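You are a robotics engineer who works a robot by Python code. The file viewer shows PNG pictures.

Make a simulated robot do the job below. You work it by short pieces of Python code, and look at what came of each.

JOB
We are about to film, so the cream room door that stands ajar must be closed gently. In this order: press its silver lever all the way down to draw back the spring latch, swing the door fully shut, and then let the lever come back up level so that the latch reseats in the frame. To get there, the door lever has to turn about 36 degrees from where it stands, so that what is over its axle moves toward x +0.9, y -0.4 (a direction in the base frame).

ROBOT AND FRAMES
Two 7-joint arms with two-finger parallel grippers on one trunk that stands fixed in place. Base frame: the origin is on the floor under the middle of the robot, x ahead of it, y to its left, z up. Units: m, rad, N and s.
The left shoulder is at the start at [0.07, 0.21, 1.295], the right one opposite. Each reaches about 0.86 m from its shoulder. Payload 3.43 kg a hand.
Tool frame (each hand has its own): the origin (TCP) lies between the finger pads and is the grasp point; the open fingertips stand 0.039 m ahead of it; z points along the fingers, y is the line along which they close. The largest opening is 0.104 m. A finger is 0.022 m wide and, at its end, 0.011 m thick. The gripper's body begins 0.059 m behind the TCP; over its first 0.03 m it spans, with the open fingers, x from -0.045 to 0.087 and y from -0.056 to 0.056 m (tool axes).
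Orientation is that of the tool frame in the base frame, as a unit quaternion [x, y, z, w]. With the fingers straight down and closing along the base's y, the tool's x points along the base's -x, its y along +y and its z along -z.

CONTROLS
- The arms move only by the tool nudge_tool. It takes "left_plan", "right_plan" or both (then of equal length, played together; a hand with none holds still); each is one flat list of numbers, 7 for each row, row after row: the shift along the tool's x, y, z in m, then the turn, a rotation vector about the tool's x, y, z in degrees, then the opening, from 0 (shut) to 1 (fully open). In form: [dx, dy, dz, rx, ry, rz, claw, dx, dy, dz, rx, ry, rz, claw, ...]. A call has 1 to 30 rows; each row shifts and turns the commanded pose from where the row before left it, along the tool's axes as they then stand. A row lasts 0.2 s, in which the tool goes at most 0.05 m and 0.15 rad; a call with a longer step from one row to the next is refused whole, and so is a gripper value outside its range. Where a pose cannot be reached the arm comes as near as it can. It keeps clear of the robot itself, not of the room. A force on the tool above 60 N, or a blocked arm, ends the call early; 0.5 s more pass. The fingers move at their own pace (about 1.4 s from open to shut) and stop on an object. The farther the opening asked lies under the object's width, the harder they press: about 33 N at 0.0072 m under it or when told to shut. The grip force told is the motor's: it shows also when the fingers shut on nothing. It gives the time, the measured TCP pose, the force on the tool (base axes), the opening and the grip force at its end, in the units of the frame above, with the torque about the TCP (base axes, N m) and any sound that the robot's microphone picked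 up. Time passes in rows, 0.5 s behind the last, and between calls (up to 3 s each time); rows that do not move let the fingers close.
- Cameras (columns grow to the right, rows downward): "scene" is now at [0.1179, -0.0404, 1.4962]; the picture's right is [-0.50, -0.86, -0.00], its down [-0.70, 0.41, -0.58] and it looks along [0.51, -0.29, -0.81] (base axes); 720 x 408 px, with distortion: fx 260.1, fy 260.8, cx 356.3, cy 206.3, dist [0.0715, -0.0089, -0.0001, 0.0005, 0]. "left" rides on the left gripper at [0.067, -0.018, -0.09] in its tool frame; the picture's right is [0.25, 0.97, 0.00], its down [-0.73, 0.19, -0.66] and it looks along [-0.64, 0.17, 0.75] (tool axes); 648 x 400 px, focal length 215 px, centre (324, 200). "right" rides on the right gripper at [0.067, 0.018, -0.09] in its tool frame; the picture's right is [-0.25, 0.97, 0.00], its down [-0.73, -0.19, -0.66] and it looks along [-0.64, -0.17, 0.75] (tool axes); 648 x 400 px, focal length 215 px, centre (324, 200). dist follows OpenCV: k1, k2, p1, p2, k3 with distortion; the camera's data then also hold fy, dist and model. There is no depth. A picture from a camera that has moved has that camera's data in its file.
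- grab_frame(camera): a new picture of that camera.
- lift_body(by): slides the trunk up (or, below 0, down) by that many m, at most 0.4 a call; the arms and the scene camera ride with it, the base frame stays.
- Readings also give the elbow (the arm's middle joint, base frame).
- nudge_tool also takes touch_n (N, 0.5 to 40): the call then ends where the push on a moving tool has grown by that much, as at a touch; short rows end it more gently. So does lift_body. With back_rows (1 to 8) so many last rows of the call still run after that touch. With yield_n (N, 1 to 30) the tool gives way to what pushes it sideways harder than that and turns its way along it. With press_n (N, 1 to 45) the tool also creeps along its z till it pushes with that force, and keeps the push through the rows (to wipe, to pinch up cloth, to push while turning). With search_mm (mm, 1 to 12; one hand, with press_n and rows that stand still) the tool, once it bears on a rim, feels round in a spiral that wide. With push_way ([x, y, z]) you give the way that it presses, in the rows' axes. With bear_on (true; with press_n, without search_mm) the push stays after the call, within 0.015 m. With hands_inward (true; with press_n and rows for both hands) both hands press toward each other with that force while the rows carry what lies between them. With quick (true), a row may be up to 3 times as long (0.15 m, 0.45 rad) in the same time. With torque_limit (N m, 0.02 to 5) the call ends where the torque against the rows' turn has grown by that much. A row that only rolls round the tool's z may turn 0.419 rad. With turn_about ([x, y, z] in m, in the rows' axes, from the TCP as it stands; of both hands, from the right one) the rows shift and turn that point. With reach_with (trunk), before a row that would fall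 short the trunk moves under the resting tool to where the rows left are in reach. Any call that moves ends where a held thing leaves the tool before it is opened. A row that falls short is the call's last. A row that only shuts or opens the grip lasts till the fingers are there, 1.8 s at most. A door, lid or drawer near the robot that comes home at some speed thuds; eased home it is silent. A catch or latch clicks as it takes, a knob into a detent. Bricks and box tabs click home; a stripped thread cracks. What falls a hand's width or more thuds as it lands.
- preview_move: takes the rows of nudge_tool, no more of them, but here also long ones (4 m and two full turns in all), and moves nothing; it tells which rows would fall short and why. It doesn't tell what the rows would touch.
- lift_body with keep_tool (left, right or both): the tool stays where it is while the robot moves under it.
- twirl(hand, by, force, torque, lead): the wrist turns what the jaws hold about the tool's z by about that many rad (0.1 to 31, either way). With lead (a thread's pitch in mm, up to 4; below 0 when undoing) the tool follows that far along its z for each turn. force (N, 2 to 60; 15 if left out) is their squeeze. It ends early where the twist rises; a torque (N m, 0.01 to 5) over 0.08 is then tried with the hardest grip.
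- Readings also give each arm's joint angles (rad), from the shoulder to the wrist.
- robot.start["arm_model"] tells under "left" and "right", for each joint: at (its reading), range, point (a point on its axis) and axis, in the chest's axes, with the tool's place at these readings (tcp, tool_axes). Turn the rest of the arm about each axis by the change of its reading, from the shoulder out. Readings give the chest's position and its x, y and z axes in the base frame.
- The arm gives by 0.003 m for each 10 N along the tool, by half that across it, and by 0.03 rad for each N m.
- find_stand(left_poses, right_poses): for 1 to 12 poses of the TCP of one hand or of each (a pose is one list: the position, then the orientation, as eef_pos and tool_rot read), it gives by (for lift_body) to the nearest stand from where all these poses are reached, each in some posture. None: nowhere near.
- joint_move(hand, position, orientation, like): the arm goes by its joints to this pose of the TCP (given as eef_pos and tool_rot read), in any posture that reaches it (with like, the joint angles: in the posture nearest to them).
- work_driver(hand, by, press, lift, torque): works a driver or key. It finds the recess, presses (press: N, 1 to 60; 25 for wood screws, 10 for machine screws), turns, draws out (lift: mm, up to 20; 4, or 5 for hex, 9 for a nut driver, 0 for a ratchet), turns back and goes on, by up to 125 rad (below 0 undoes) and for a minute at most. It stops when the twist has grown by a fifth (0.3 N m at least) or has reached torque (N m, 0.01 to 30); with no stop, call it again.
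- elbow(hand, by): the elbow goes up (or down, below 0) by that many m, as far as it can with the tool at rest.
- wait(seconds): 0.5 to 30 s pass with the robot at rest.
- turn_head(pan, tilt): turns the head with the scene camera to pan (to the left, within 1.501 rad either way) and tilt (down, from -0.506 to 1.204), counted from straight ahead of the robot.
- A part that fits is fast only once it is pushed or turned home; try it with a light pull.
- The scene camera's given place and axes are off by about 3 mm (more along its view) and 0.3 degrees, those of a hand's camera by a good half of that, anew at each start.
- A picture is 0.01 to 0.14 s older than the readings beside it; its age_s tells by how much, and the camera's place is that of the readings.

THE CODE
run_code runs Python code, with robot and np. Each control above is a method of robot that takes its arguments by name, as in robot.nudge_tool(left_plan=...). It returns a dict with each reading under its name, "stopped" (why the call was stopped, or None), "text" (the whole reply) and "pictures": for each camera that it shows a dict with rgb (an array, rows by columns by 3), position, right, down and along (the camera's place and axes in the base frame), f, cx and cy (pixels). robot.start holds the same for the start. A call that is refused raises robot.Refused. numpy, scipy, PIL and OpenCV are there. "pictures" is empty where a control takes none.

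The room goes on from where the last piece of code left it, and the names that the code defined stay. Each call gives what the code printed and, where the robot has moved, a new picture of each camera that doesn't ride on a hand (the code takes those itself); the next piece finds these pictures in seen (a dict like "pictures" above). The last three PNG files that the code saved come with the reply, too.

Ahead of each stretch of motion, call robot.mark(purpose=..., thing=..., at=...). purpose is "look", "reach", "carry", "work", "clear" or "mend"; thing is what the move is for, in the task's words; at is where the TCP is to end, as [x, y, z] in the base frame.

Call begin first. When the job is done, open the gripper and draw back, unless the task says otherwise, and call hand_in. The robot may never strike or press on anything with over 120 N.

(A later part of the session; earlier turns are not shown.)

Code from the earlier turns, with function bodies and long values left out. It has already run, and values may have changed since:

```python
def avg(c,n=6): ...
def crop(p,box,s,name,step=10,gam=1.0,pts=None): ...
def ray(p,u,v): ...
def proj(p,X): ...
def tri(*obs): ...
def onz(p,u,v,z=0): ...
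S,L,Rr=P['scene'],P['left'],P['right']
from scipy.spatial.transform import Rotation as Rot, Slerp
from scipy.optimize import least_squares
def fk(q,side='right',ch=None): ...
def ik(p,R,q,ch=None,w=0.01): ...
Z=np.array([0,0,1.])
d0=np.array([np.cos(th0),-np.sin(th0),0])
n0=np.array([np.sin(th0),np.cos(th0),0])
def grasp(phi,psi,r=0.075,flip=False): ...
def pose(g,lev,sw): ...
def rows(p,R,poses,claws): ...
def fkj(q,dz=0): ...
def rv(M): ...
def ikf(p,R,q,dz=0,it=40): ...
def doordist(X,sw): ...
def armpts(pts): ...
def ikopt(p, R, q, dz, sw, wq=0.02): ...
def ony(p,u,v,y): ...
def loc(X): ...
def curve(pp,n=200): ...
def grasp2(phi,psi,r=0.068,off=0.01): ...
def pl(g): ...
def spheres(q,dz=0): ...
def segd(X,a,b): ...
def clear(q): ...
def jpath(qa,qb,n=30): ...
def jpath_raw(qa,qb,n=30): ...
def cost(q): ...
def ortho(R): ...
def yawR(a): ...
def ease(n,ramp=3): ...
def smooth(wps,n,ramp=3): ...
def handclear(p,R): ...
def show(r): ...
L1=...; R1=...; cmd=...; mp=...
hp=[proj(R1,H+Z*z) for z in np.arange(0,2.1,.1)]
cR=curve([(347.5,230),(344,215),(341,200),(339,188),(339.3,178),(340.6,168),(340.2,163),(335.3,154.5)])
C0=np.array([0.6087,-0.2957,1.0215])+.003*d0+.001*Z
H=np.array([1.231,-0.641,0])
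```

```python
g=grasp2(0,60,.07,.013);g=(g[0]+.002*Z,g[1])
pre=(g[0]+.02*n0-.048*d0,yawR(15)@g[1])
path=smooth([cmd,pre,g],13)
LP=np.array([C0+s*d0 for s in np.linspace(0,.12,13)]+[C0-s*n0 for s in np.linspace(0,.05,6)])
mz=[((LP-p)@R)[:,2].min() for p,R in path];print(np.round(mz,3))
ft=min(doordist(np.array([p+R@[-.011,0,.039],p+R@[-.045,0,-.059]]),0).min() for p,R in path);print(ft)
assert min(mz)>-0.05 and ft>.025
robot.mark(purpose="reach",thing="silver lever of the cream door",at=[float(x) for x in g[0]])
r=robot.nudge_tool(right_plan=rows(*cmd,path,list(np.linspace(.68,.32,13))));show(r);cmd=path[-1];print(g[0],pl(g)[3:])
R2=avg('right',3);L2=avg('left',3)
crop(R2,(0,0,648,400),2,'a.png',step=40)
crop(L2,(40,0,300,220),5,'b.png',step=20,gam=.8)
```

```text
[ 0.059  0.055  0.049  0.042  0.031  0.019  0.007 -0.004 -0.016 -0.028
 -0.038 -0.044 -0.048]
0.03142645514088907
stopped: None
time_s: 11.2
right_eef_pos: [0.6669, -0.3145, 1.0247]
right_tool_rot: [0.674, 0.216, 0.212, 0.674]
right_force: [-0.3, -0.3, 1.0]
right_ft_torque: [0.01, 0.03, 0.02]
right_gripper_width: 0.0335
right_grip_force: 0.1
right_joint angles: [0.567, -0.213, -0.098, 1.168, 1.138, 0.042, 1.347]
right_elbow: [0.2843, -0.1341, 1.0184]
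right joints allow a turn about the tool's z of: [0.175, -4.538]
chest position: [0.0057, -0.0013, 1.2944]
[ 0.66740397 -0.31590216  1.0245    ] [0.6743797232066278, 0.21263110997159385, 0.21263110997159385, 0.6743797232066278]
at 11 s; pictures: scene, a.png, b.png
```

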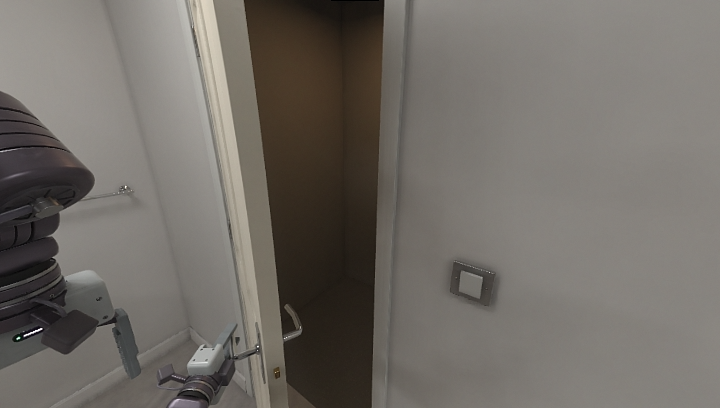

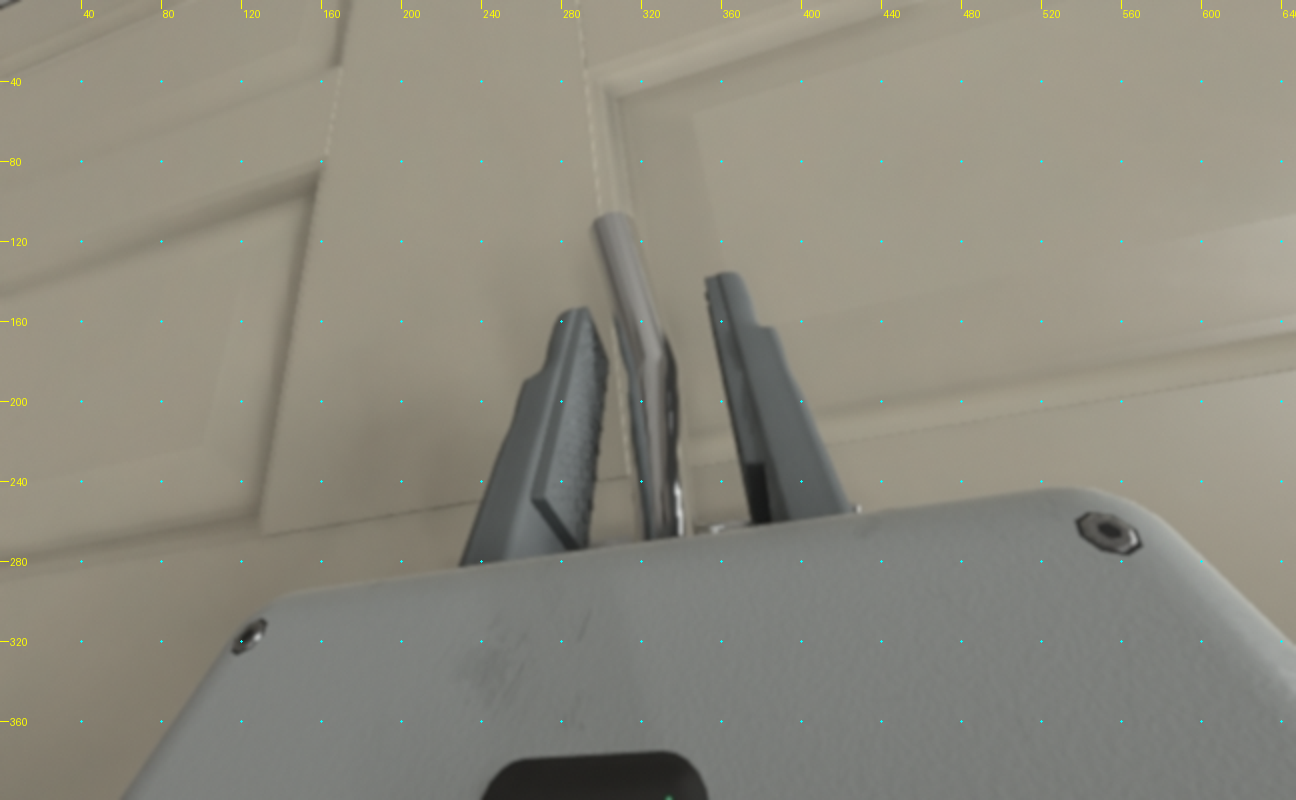

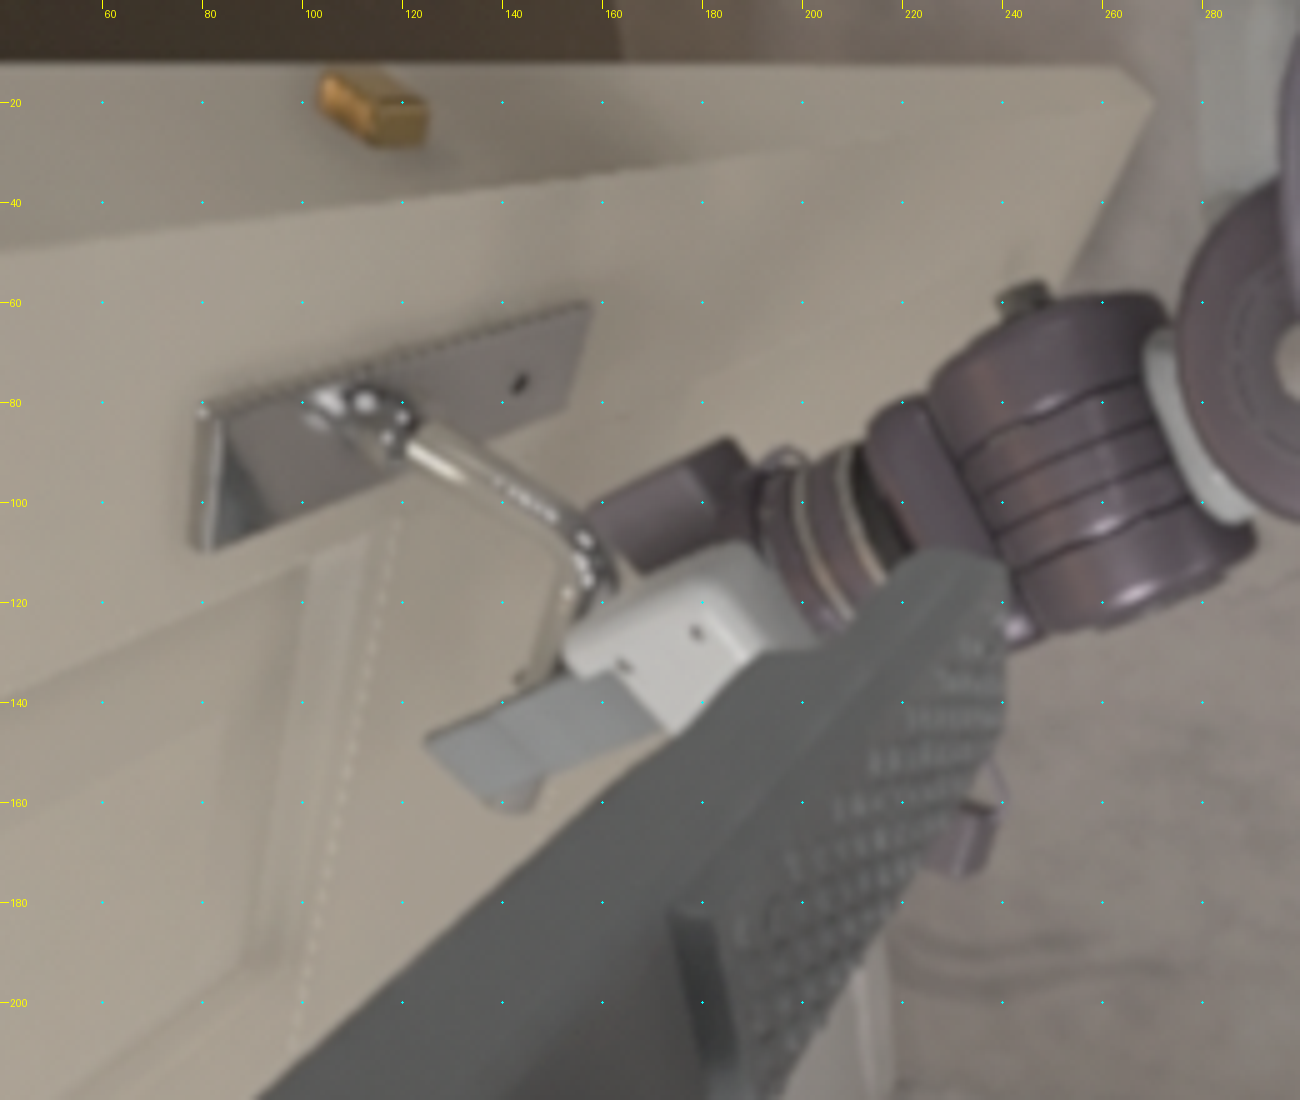

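```python
def state(r,sw=None):
    p=np.array(r['right_eef_pos']);R=Rot.from_quat(r['right_tool_rot']).as_matrix();F=np.array(r['right_force']);T=np.array(r['right_ft_torque'])
    s=least_squares(lambda x:pose(g,*x)[0]-p,[20,10]);lev,sw=s.x
    Rs=yawR(sw);n=Rs@n0;d=Rs@d0;C=H+Rs@(C0-H)
    rot=Rot.from_matrix(Rs.T@R@g[1].T).as_rotvec(degrees=True)
    M=T+np.cross(p-C,F)
    print(f"lever(pos) {lev:.1f} hand rot n/d/z {rot@n0:.1f} {rot@d0:.1f} {rot[2]:.1f} swing {sw:.2f} resid {np.linalg.norm(s.fun):.4f} F(d,n,z) {F@d:.1f} {F@n:.1f} {F[2]:.1f} axle torque {M@n:.2f} hinge torque {(T+np.cross(p-H,F))[2]:.2f} width {r['right_gripper_width']}")
robot.mark(purpose="work",thing="silver lever: press it all the way down",at=[float(x) for x in pose(g,36,0)[0]])
r=robot.nudge_tool(right_plan=[0,0,0,0,0,0,0]);show(r);state(r)
if r['stopped'] is None and 0.008<r['right_gripper_width']<0.022 and np.linalg.norm(r['right_force'])<20:
    path=[pose(g,33*u,0) for u in ease(12,2)]
    r=robot.nudge_tool(right_plan=rows(*cmd,path,[0]*len(path)));show(r);state(r);cmd=path[-1]
R2=avg('right',3);L2=avg('left',3);S3=avg('scene',4)
crop(R2,(0,0,648,400),2,'a.png',step=40)
crop(L2,(40,0,300,220),5,'b.png',step=20,gam=.8)
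crop(S3,(200,290,320,408),9,'c.png',gam=.8)
```

```text
stopped: None
time_s: 12.8
right_eef_pos: [0.6654, -0.3161, 1.0232]
right_tool_rot: [0.679, 0.22, 0.206, 0.669]
right_force: [-2.1, 0.2, -4.9]
right_mean force: [-0.53, 0.0, -0.9]
right_ft_torque: [0.36, 0.5, -0.02]
right_gripper_width: 0.0181
right_grip_force: 33.0
right_joint angles: [0.564, -0.215, -0.098, 1.187, 1.143, 0.017, 1.325]
right_elbow: [0.2812, -0.1342, 1.0181]
right joints allow a turn about the tool's z of: [0.175, -4.538]
chest position: [0.0076, -0.0021, 1.2942]
lever(pos) 1.2 hand rot n/d/z 1.4 -0.2 -0.0 swing 0.10 resid 0.0017 F(d,n,z) -2.0 -0.7 -4.9 axle torque 0.88 hinge torque 0.55 width 0.0181
stopped: None
time_s: 15.5
right_eef_pos: [0.6621, -0.3109, 0.9942]
right_tool_rot: [0.781, 0.352, 0.056, 0.513]
right_force: [6.6, -3.5, -0.7]
right_ft_torque: [0.1, -0.18, 0.13]
right_gripper_width: 0.0174
right_grip_force: 33.4
right_joint angles: [0.717, -0.265, 0.009, 1.173, 1.347, -0.382, 0.845]
right_elbow: [0.3169, -0.1165, 1.0581]
right joints allow a turn about the tool's z of: [0.175, -3.84]
chest position: [0.0073, -0.0022, 1.2946]
lever(pos) 30.7 hand rot n/d/z 32.8 -0.3 0.2 swing -0.20 resid 0.0001 F(d,n,z) 7.5 -0.4 -0.7 axle torque -0.30 hinge torque -0.06 width 0.0174
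at 15 s; pictures: scene, a.png, b.png, c.png
```

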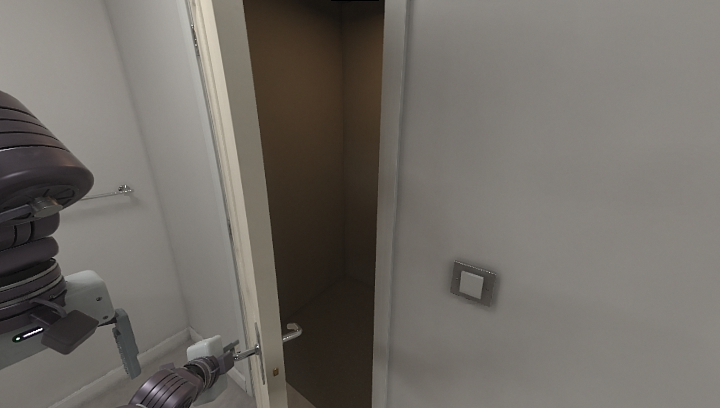

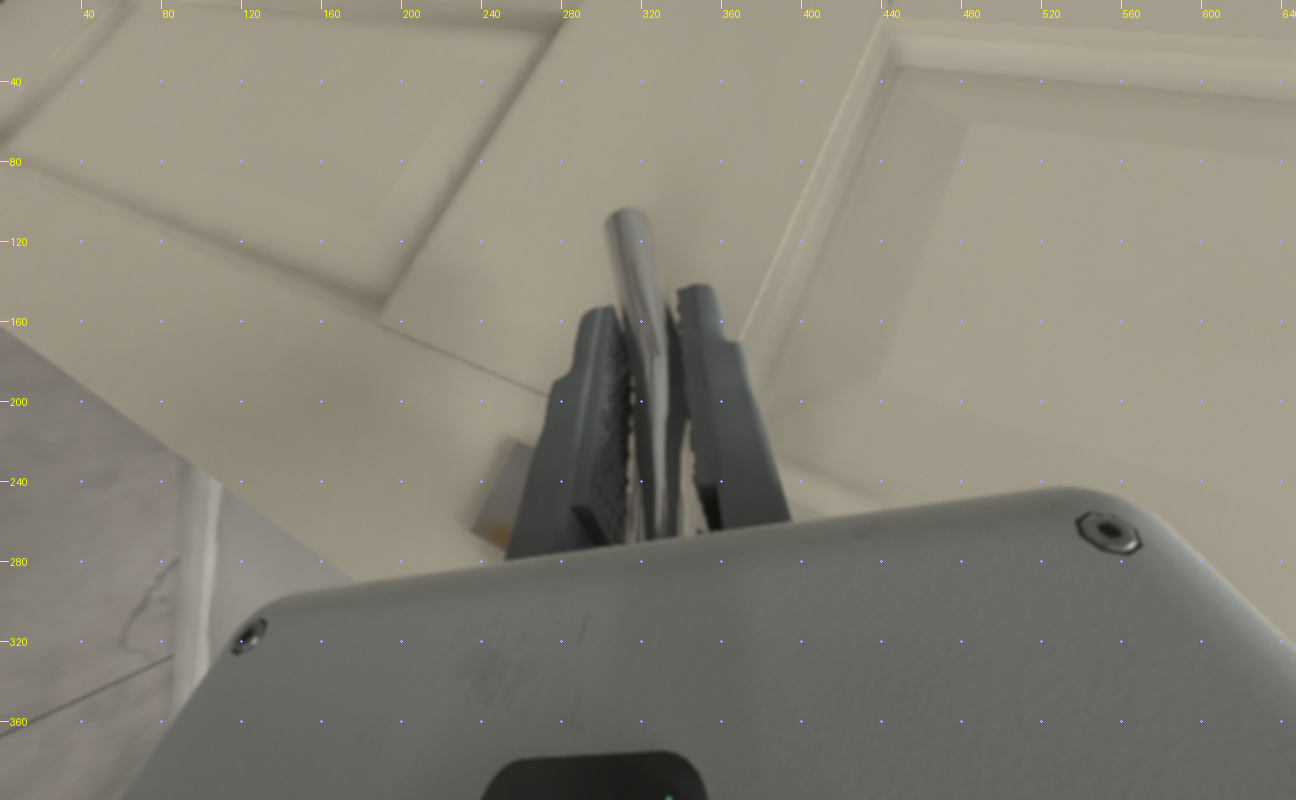

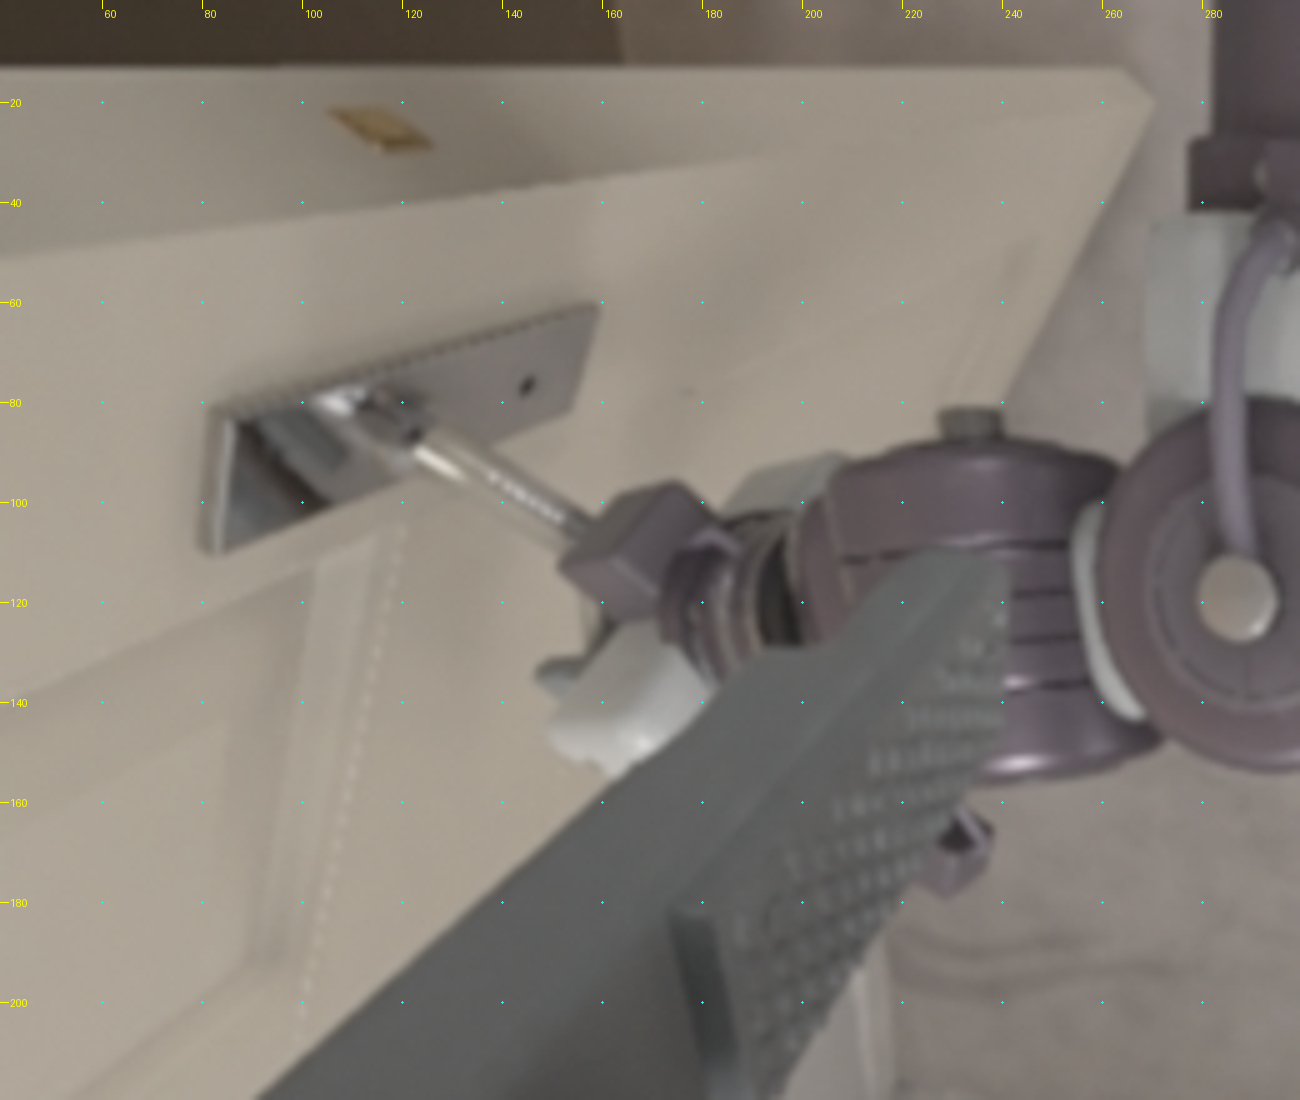

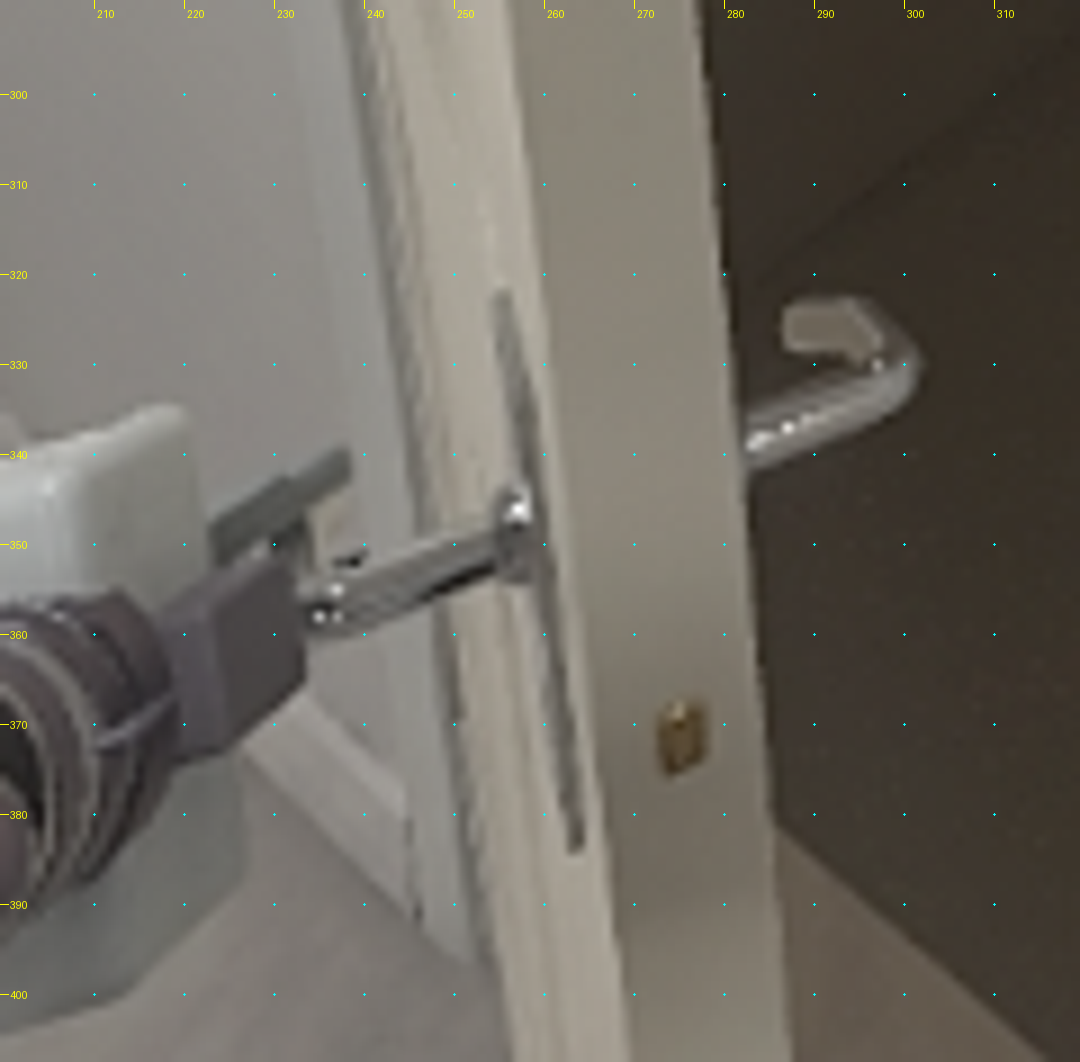

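```python
lev=33
for tgt in (38,39.5,41):
    path=[pose(g,a,0) for a in np.linspace(lev,tgt,1+int(np.ceil((tgt-lev)/1.3)))[1:]]
    path+=[path[-1]]*0
    r=robot.nudge_tool(right_plan=rows(*cmd,path,[0]*len(path)));cmd=path[-1];lev=tgt;print(tgt,r['stopped']);state(r)
    p=np.array(r['right_eef_pos']);M=(np.array(r['right_ft_torque'])+np.cross(p-C0,r['right_force']))@n0
    if r['stopped'] or M<-0.9:break
show(r)
R2=avg('right',3);L2=avg('left',3);S3=avg('scene',4)
crop(R2,(0,0,648,400),2,'a.png',step=40)
crop(L2,(40,0,300,220),5,'b.png',step=20,gam=.8)
```

```text
38 None
lever(pos) 35.8 hand rot n/d/z 37.6 -0.2 0.2 swing 0.03 resid 0.0002 F(d,n,z) 9.5 -0.9 -0.6 axle torque -0.37 hinge torque 0.01 width 0.0174
39.5 None
lever(pos) 36.3 hand rot n/d/z 39.1 -0.3 0.3 swing -0.14 resid 0.0006 F(d,n,z) 10.6 -2.2 0.5 axle torque -0.45 hinge torque 0.68 width 0.0174
41 None
lever(pos) 39.1 hand rot n/d/z 40.8 -0.0 0.2 swing -0.02 resid 0.0004 F(d,n,z) 10.6 -0.3 0.3 axle torque -0.51 hinge torque -0.50 width 0.0174
stopped: None
time_s: 17.9
right_eef_pos: [0.6565, -0.3105, 0.9872]
right_tool_rot: [0.798, 0.382, 0.018, 0.465]
right_force: [9.5, -4.8, 0.3]
right_ft_torque: [-0.11, -0.08, -0.12]
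right_gripper_width: 0.0174
right_grip_force: 32.8
right_joint angles: [0.777, -0.274, 0.059, 1.131, 1.421, -0.45, 0.716]
right_elbow: [0.3316, -0.116, 1.0722]
right joints allow a turn about the tool's z of: [0.175, -3.665]
chest position: [0.0088, -0.0024, 1.294]
at 18 s; pictures: scene, a.png, b.png
```

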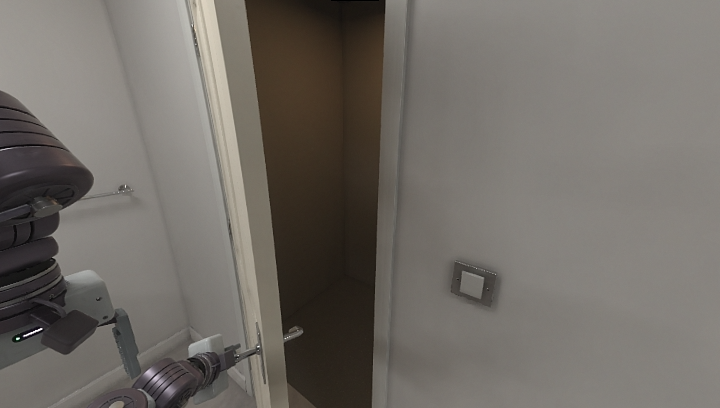

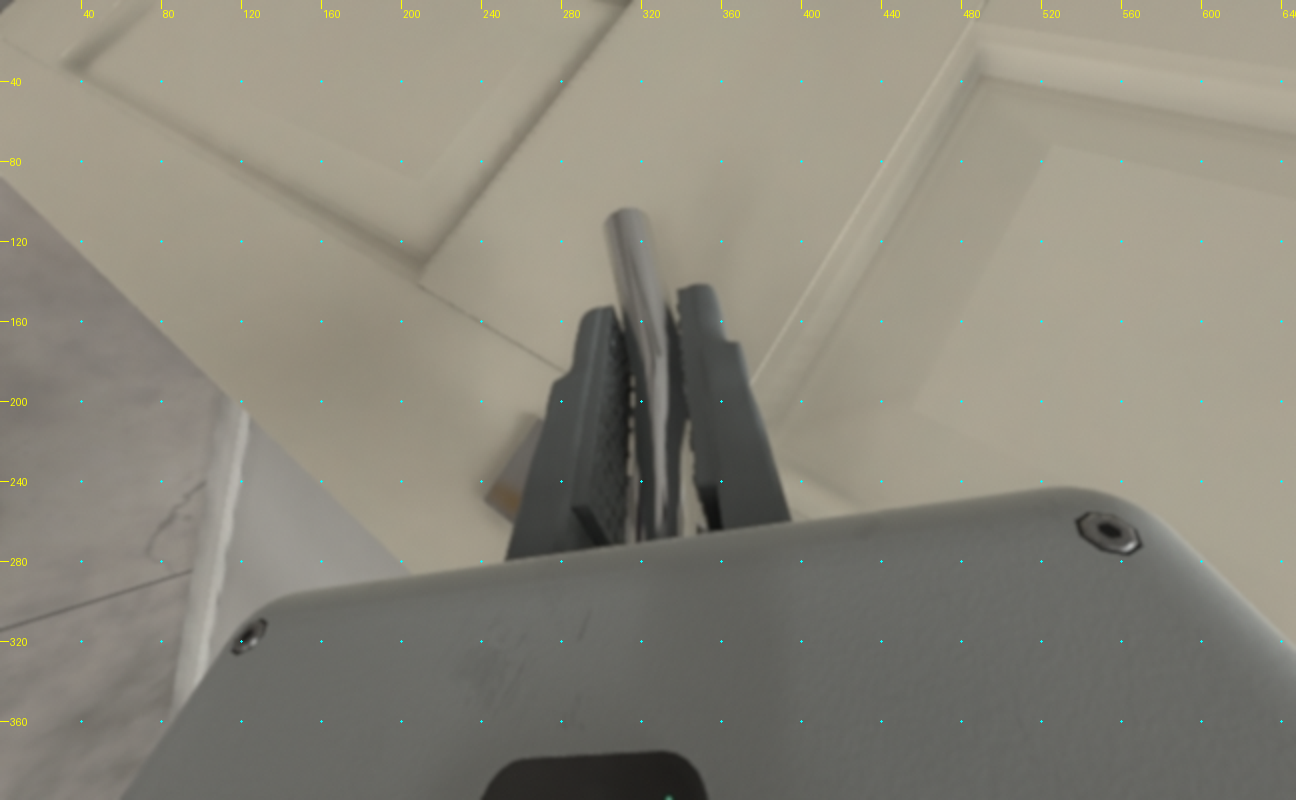

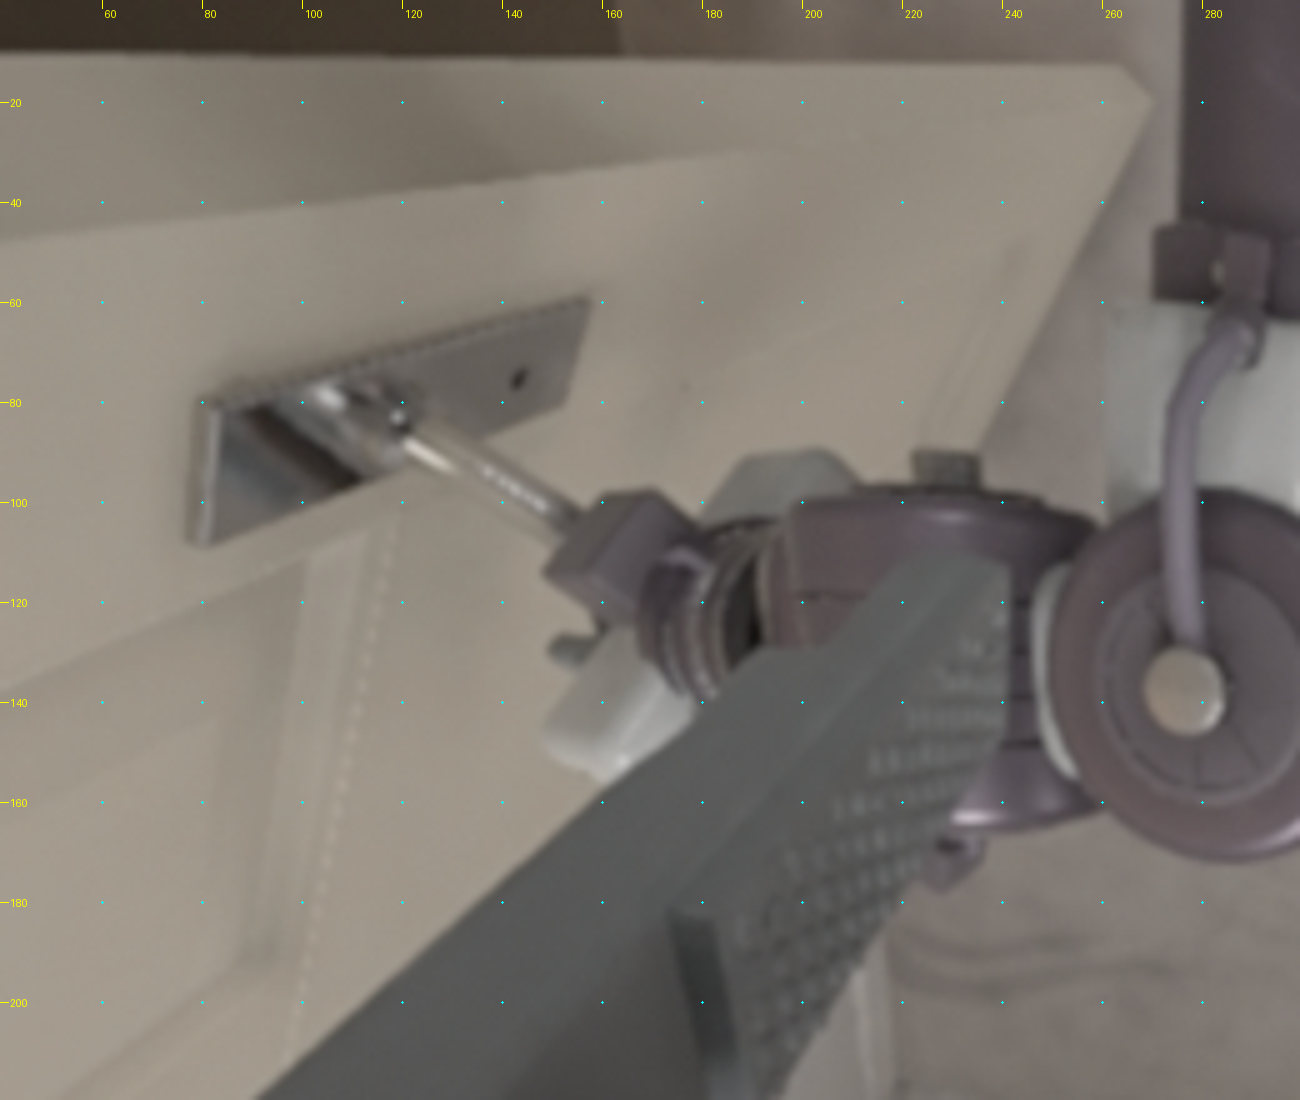

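```python
tail=[pose(g,43,0),pose(g,45,0),pose(g,45,8),pose(g,45,16),pose(g,45,26),pose(g,20,26),pose(g,0,26)]
t_=robot.preview_move(right_plan=rows(*cmd,tail,[0]*len(tail)))['text'];print(t_)
if t_.startswith('every'):
  for tgt in (43,44.5):
    path=[pose(g,a,0) for a in np.linspace(lev,tgt,3)[1:]]
    r=robot.nudge_tool(right_plan=rows(*cmd,path,[0]*len(path)));cmd=path[-1];lev=tgt;print(tgt,r['stopped']);state(r)
    p=np.array(r['right_eef_pos']);M=(np.array(r['right_ft_torque'])+np.cross(p-C0,r['right_force']))@n0
    if r['stopped'] or M<-0.85:break
show(r)
R2=avg('right',3)
crop(R2,(0,0,648,400),2,'a.png',step=40)
```

```text
every row is in reach
43 None
lever(pos) 39.9 hand rot n/d/z 42.5 -0.2 0.1 swing 0.03 resid 0.0007 F(d,n,z) 10.0 -1.3 -0.1 axle torque -0.52 hinge torque 0.26 width 0.0174
44.5 None
lever(pos) 40.4 hand rot n/d/z 43.3 -0.1 0.0 swing -0.06 resid 0.0002 F(d,n,z) 11.7 -1.2 0.5 axle torque -1.01 hinge torque -0.00 width 0.0181
stopped: None
time_s: 19.2
right_eef_pos: [0.6561, -0.3099, 0.9861]
right_tool_rot: [0.803, 0.39, 0.005, 0.451]
right_force: [10.1, -6.0, 0.5]
right_ft_torque: [-0.29, -0.48, -0.11]
right_gripper_width: 0.0181
right_grip_force: 33.6
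right_joint angles: [0.803, -0.278, 0.077, 1.105, 1.447, -0.464, 0.681]
right_elbow: [0.3382, -0.1147, 1.0802]
right joints allow a turn about the tool's z of: [0.175, -3.665]
chest position: [0.0083, -0.0017, 1.2956]
at 19 s; pictures: scene, a.png
```

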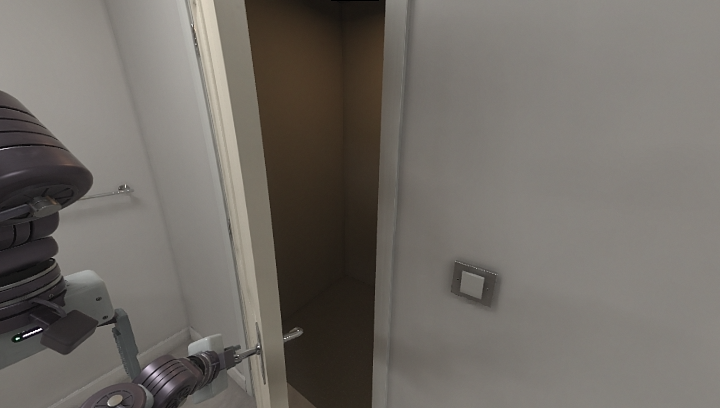

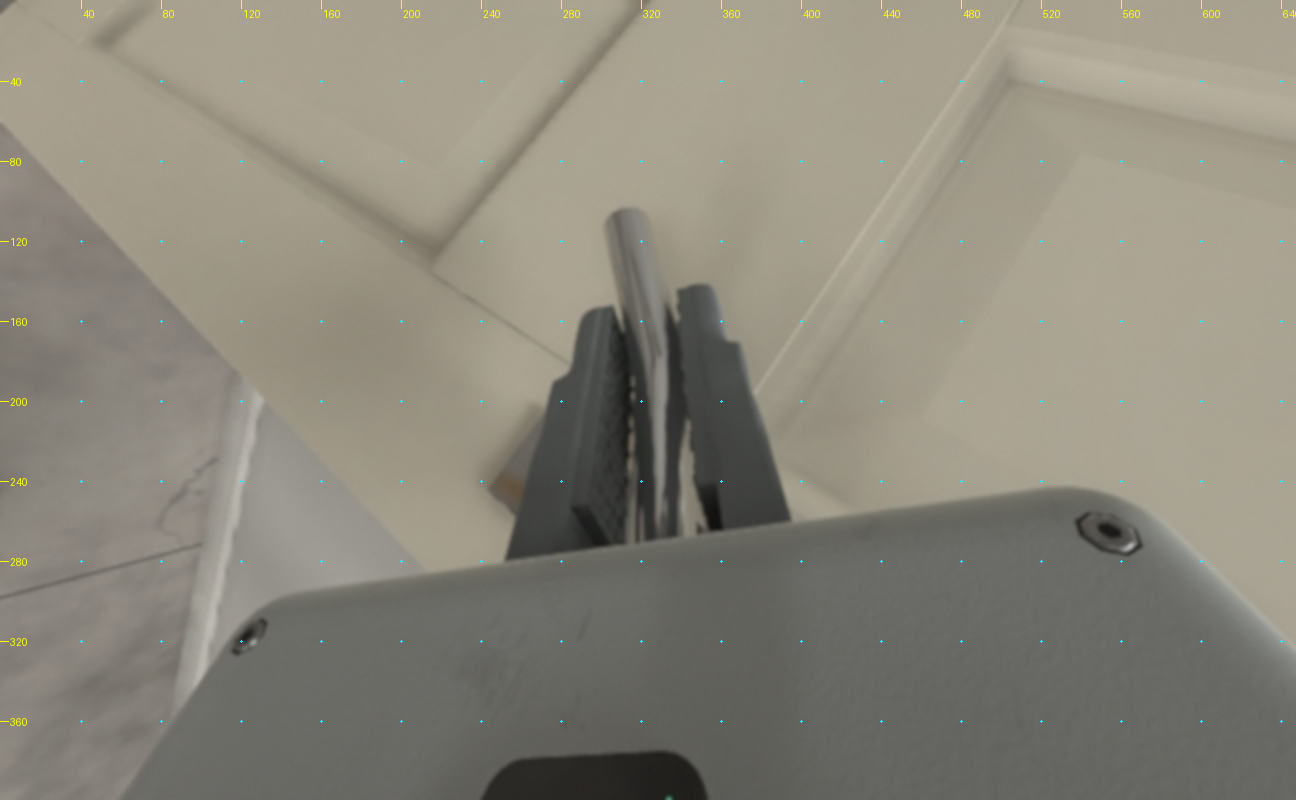

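```python
robot.mark(purpose="work",thing="cream door: swing it shut with the lever held down",at=[float(x) for x in pose(g,lev,25)[0]])
sw=22.5
path=[pose(g,lev,sw*u) for u in ease(24,5)]
r=robot.nudge_tool(right_plan=rows(*cmd,path,[0]*len(path)));cmd=path[-1];show(r);state(r)
R2=avg('right',3);S3=avg('scene',4)
crop(R2,(0,0,648,400),2,'a.png',step=40)
crop(S3,(270,200,450,400),6,'b.png',gam=.8)
```

```text
stopped: None
time_s: 24.5
right_eef_pos: [0.5718, -0.5538, 0.9855]
right_tool_rot: [0.712, 0.541, 0.092, 0.439]
right_force: [9.7, -1.1, -0.3]
right_ft_torque: [-0.02, -0.72, 0.14]
right_gripper_width: 0.0181
right_grip_force: 33.3
right_joint angles: [0.513, 0.047, 0.627, 1.67, 0.571, -1.082, 0.476]
right_elbow: [0.2628, -0.2426, 0.9975]
right joints allow a turn about the tool's z of: [4.363, -6.283]
chest position: [0.0077, -0.0036, 1.2954]
lever(pos) 41.8 hand rot n/d/z 43.6 -0.0 0.3 swing 22.34 resid 0.0010 F(d,n,z) 9.7 -0.6 -0.3 axle torque -1.07 hinge torque 0.02 width 0.0181
at 25 s; pictures: scene, a.png, b.png
```

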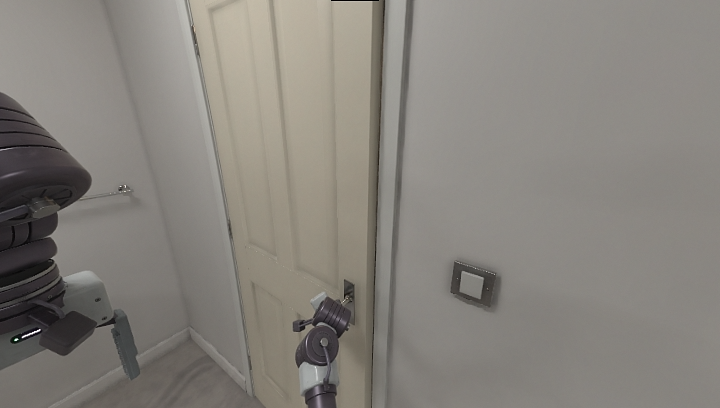

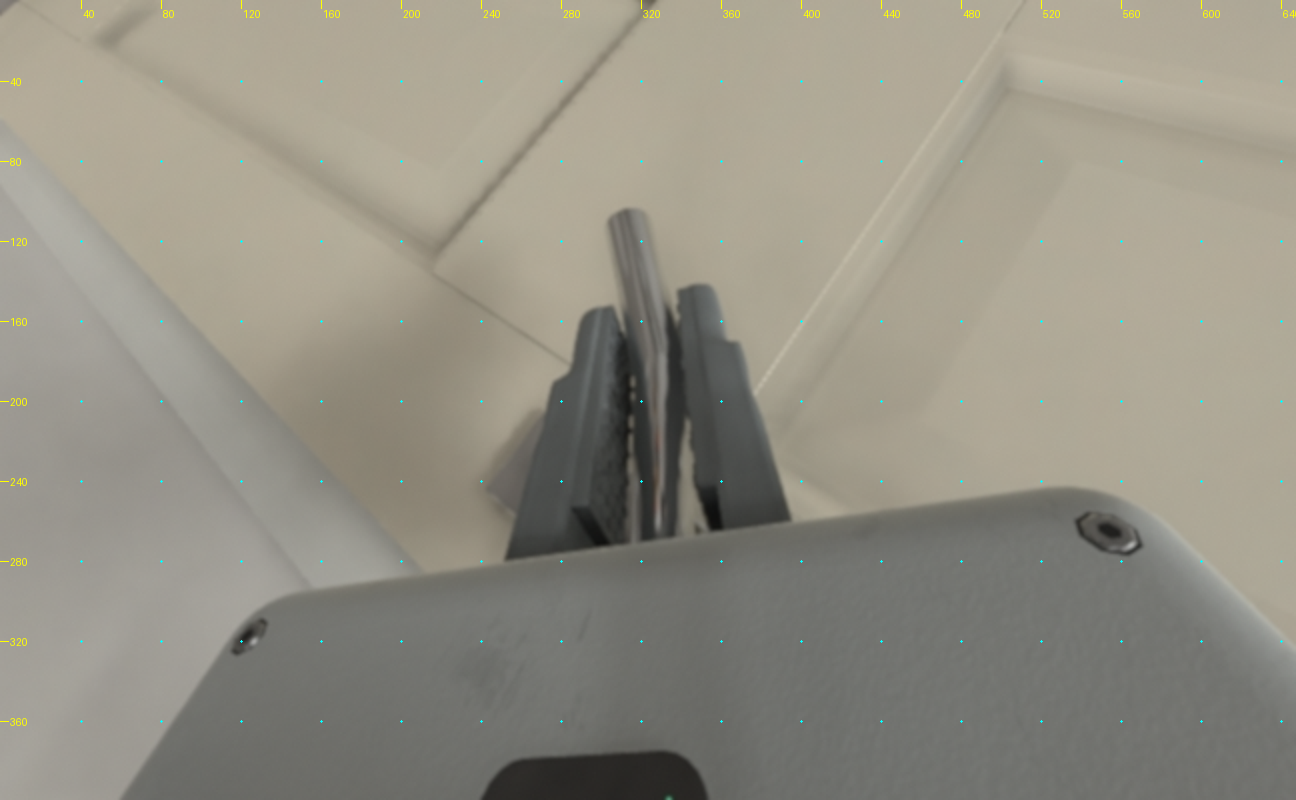

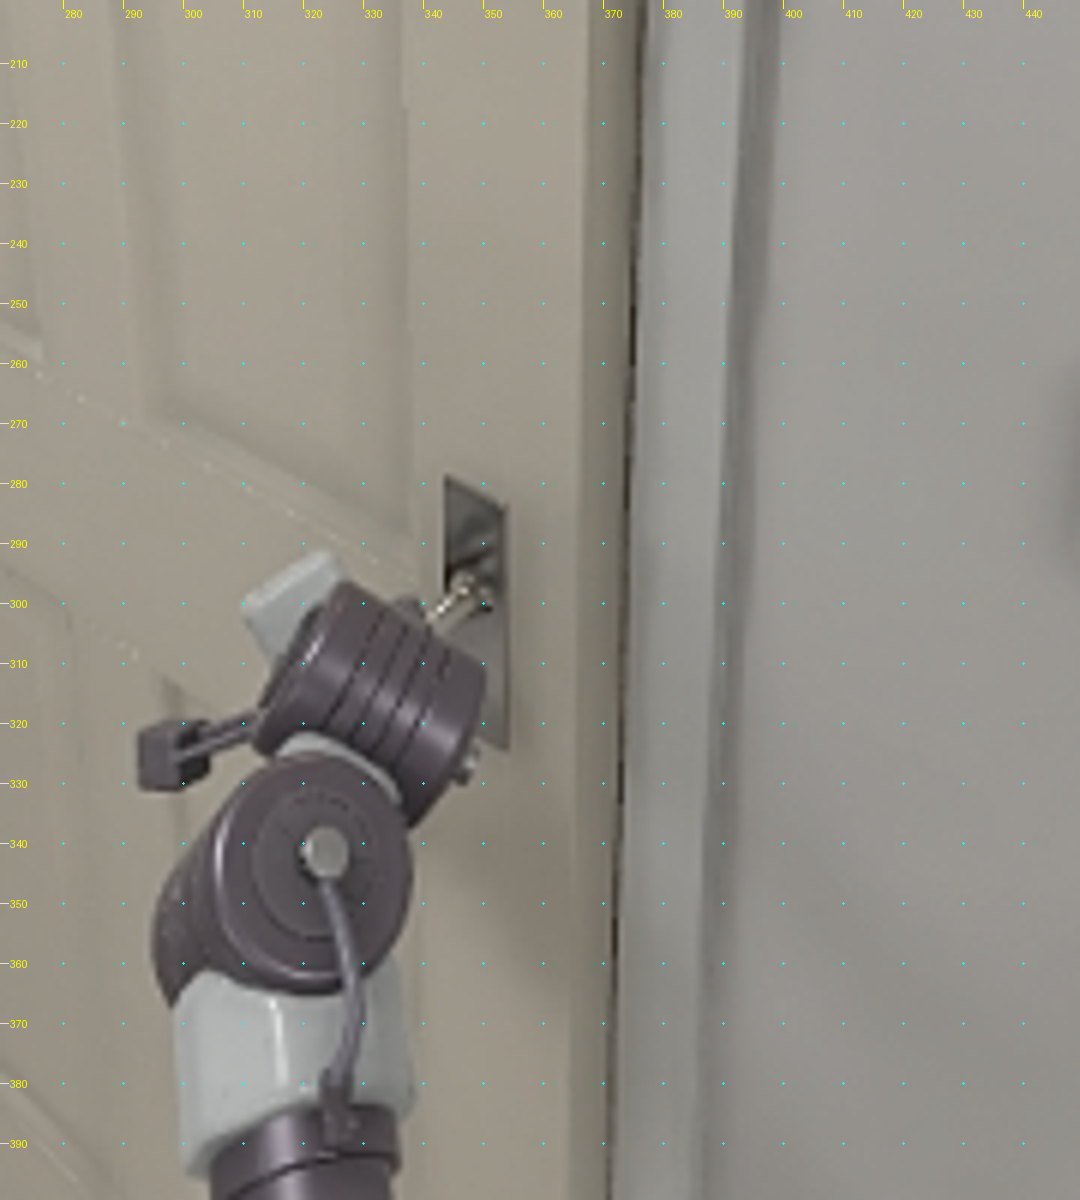

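```python
sws=np.r_[np.arange(22.7,24.31,.2),np.arange(24.4,26.01,.1)];print(len(sws))
path=[pose(g,lev,s) for s in sws]
r=robot.nudge_tool(right_plan=rows(*cmd,path,[0]*len(path)),touch_n=8);show(r);state(r)
R2=avg('right',3);S3=avg('scene',4)
crop(R2,(0,0,648,400),2,'a.png',step=40)
crop(S3,(270,200,450,400),6,'b.png',gam=.8)
```

```text
26
stopped: None
time_s: 30.0
right_eef_pos: [0.5682, -0.5882, 0.9861]
right_tool_rot: [0.695, 0.561, 0.105, 0.438]
right_force: [9.2, 5.0, -0.5]
right_ft_torque: [-0.02, -0.51, -0.17]
right_gripper_width: 0.0181
right_grip_force: 33.3
right_joint angles: [0.578, 0.065, 0.833, 1.611, 0.307, -1.103, 0.487]
right_elbow: [0.2798, -0.2539, 1.0115]
right joints allow a turn about the tool's z of: [4.538, -6.109]
chest position: [0.0068, -0.0006, 1.2953]
heard: click
lever(pos) 41.3 hand rot n/d/z 43.4 -0.3 0.5 swing 25.32 resid 0.0013 F(d,n,z) 9.2 4.9 -0.5 axle torque -0.82 hinge torque -3.97 width 0.0181
at 30 s; pictures: scene, a.png, b.png
```

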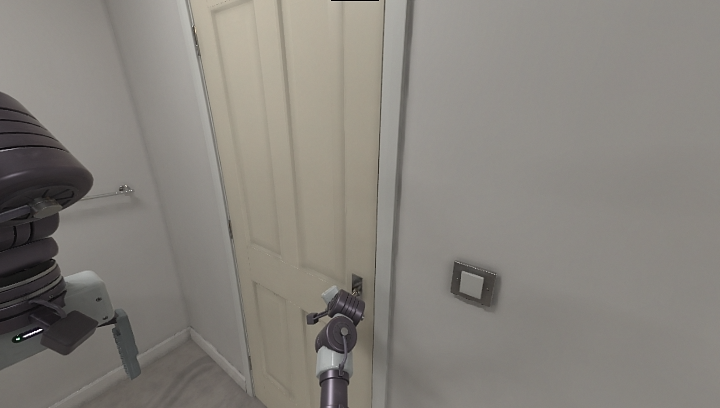

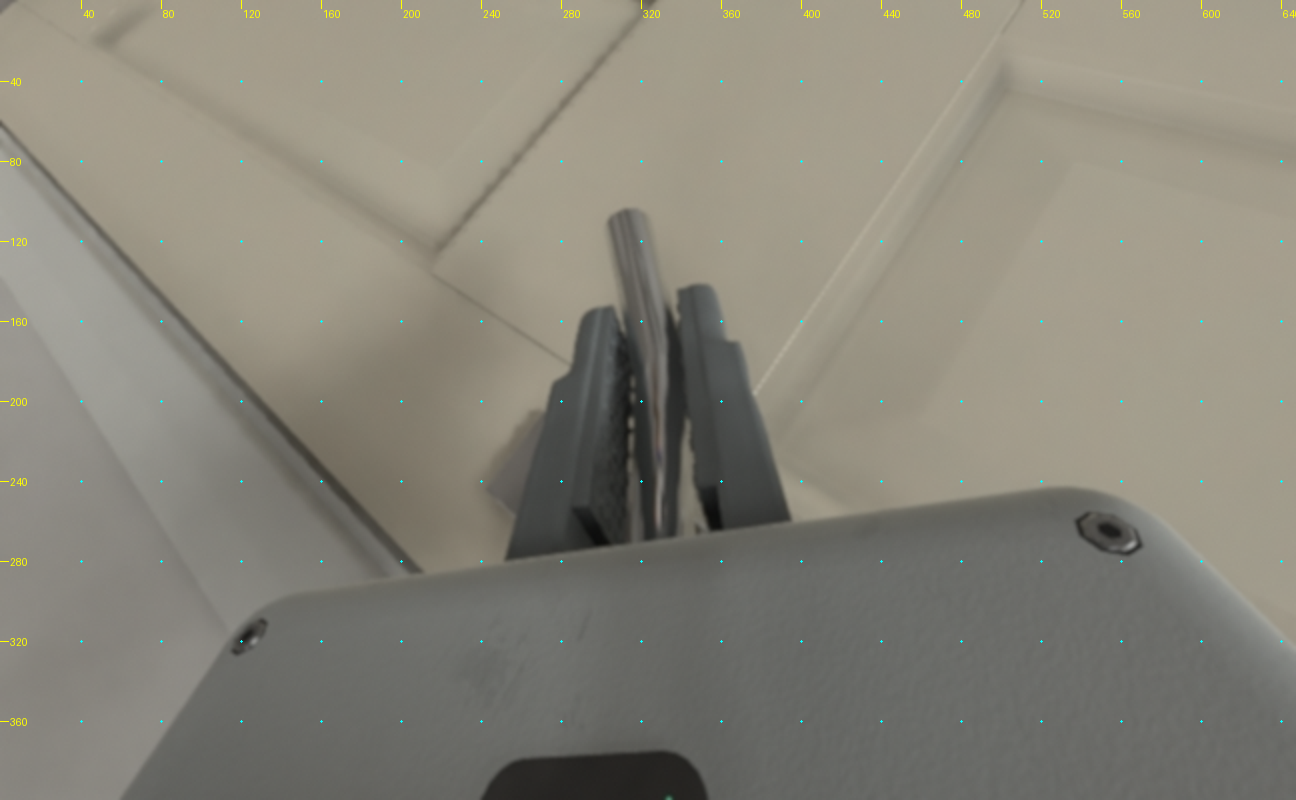

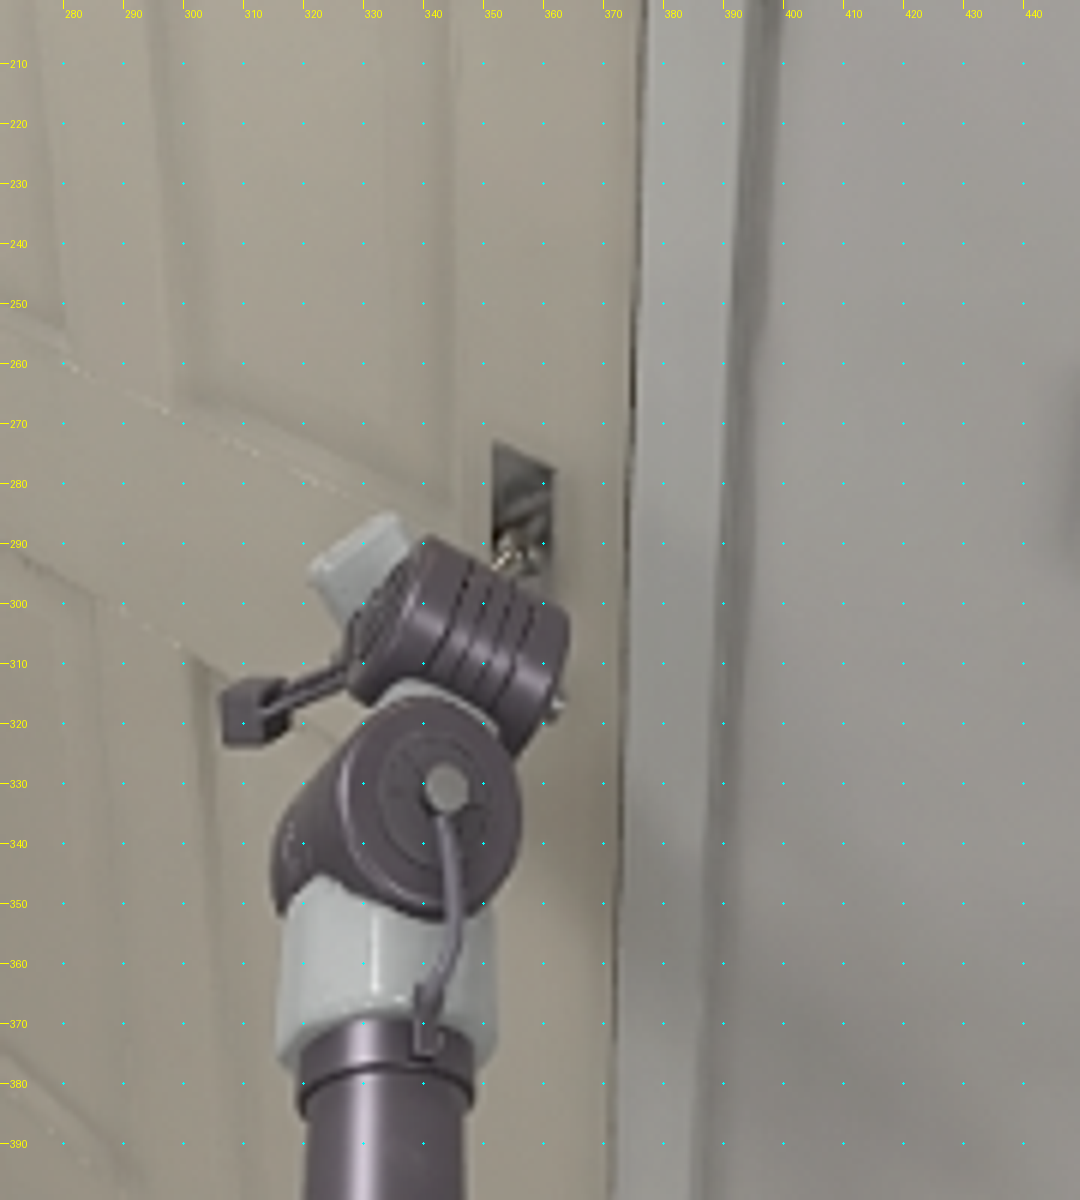

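```python
cmd=path[-1];sw=26.5
path=[pose(g,lev,s) for s in (26.125,26.25,26.375,26.5)]
r=robot.nudge_tool(right_plan=rows(*cmd,path,[0]*len(path)));cmd=path[-1];show(r);state(r)
tail=[pose(g,a,sw) for a in (30,15,2)]
print(robot.preview_move(right_plan=rows(*cmd,tail,[0]*len(tail)))['text'])
R3=avg('right',3)
crop(R3,(0,0,648,400),2,'a.png',step=40)
```

```text
stopped: None
time_s: 30.9
right_eef_pos: [0.5682, -0.5883, 0.9861]
right_tool_rot: [0.693, 0.564, 0.104, 0.437]
right_force: [8.4, 16.9, 0.3]
right_ft_torque: [-0.18, -0.73, -0.4]
right_gripper_width: 0.0181
right_grip_force: 33.0
right_joint angles: [0.581, 0.066, 0.846, 1.604, 0.286, -1.103, 0.485]
right_elbow: [0.2798, -0.2586, 1.0121]
right joints allow a turn about the tool's z of: [4.712, -6.109]
chest position: [0.007, 0.0006, 1.2951]
lever(pos) 41.3 hand rot n/d/z 43.7 -0.6 0.8 swing 25.33 resid 0.0013 F(d,n,z) 8.5 16.9 0.3 axle torque -1.05 hinge torque -12.04 width 0.0181
every row is in reach
at 31 s; pictures: scene, a.png
```

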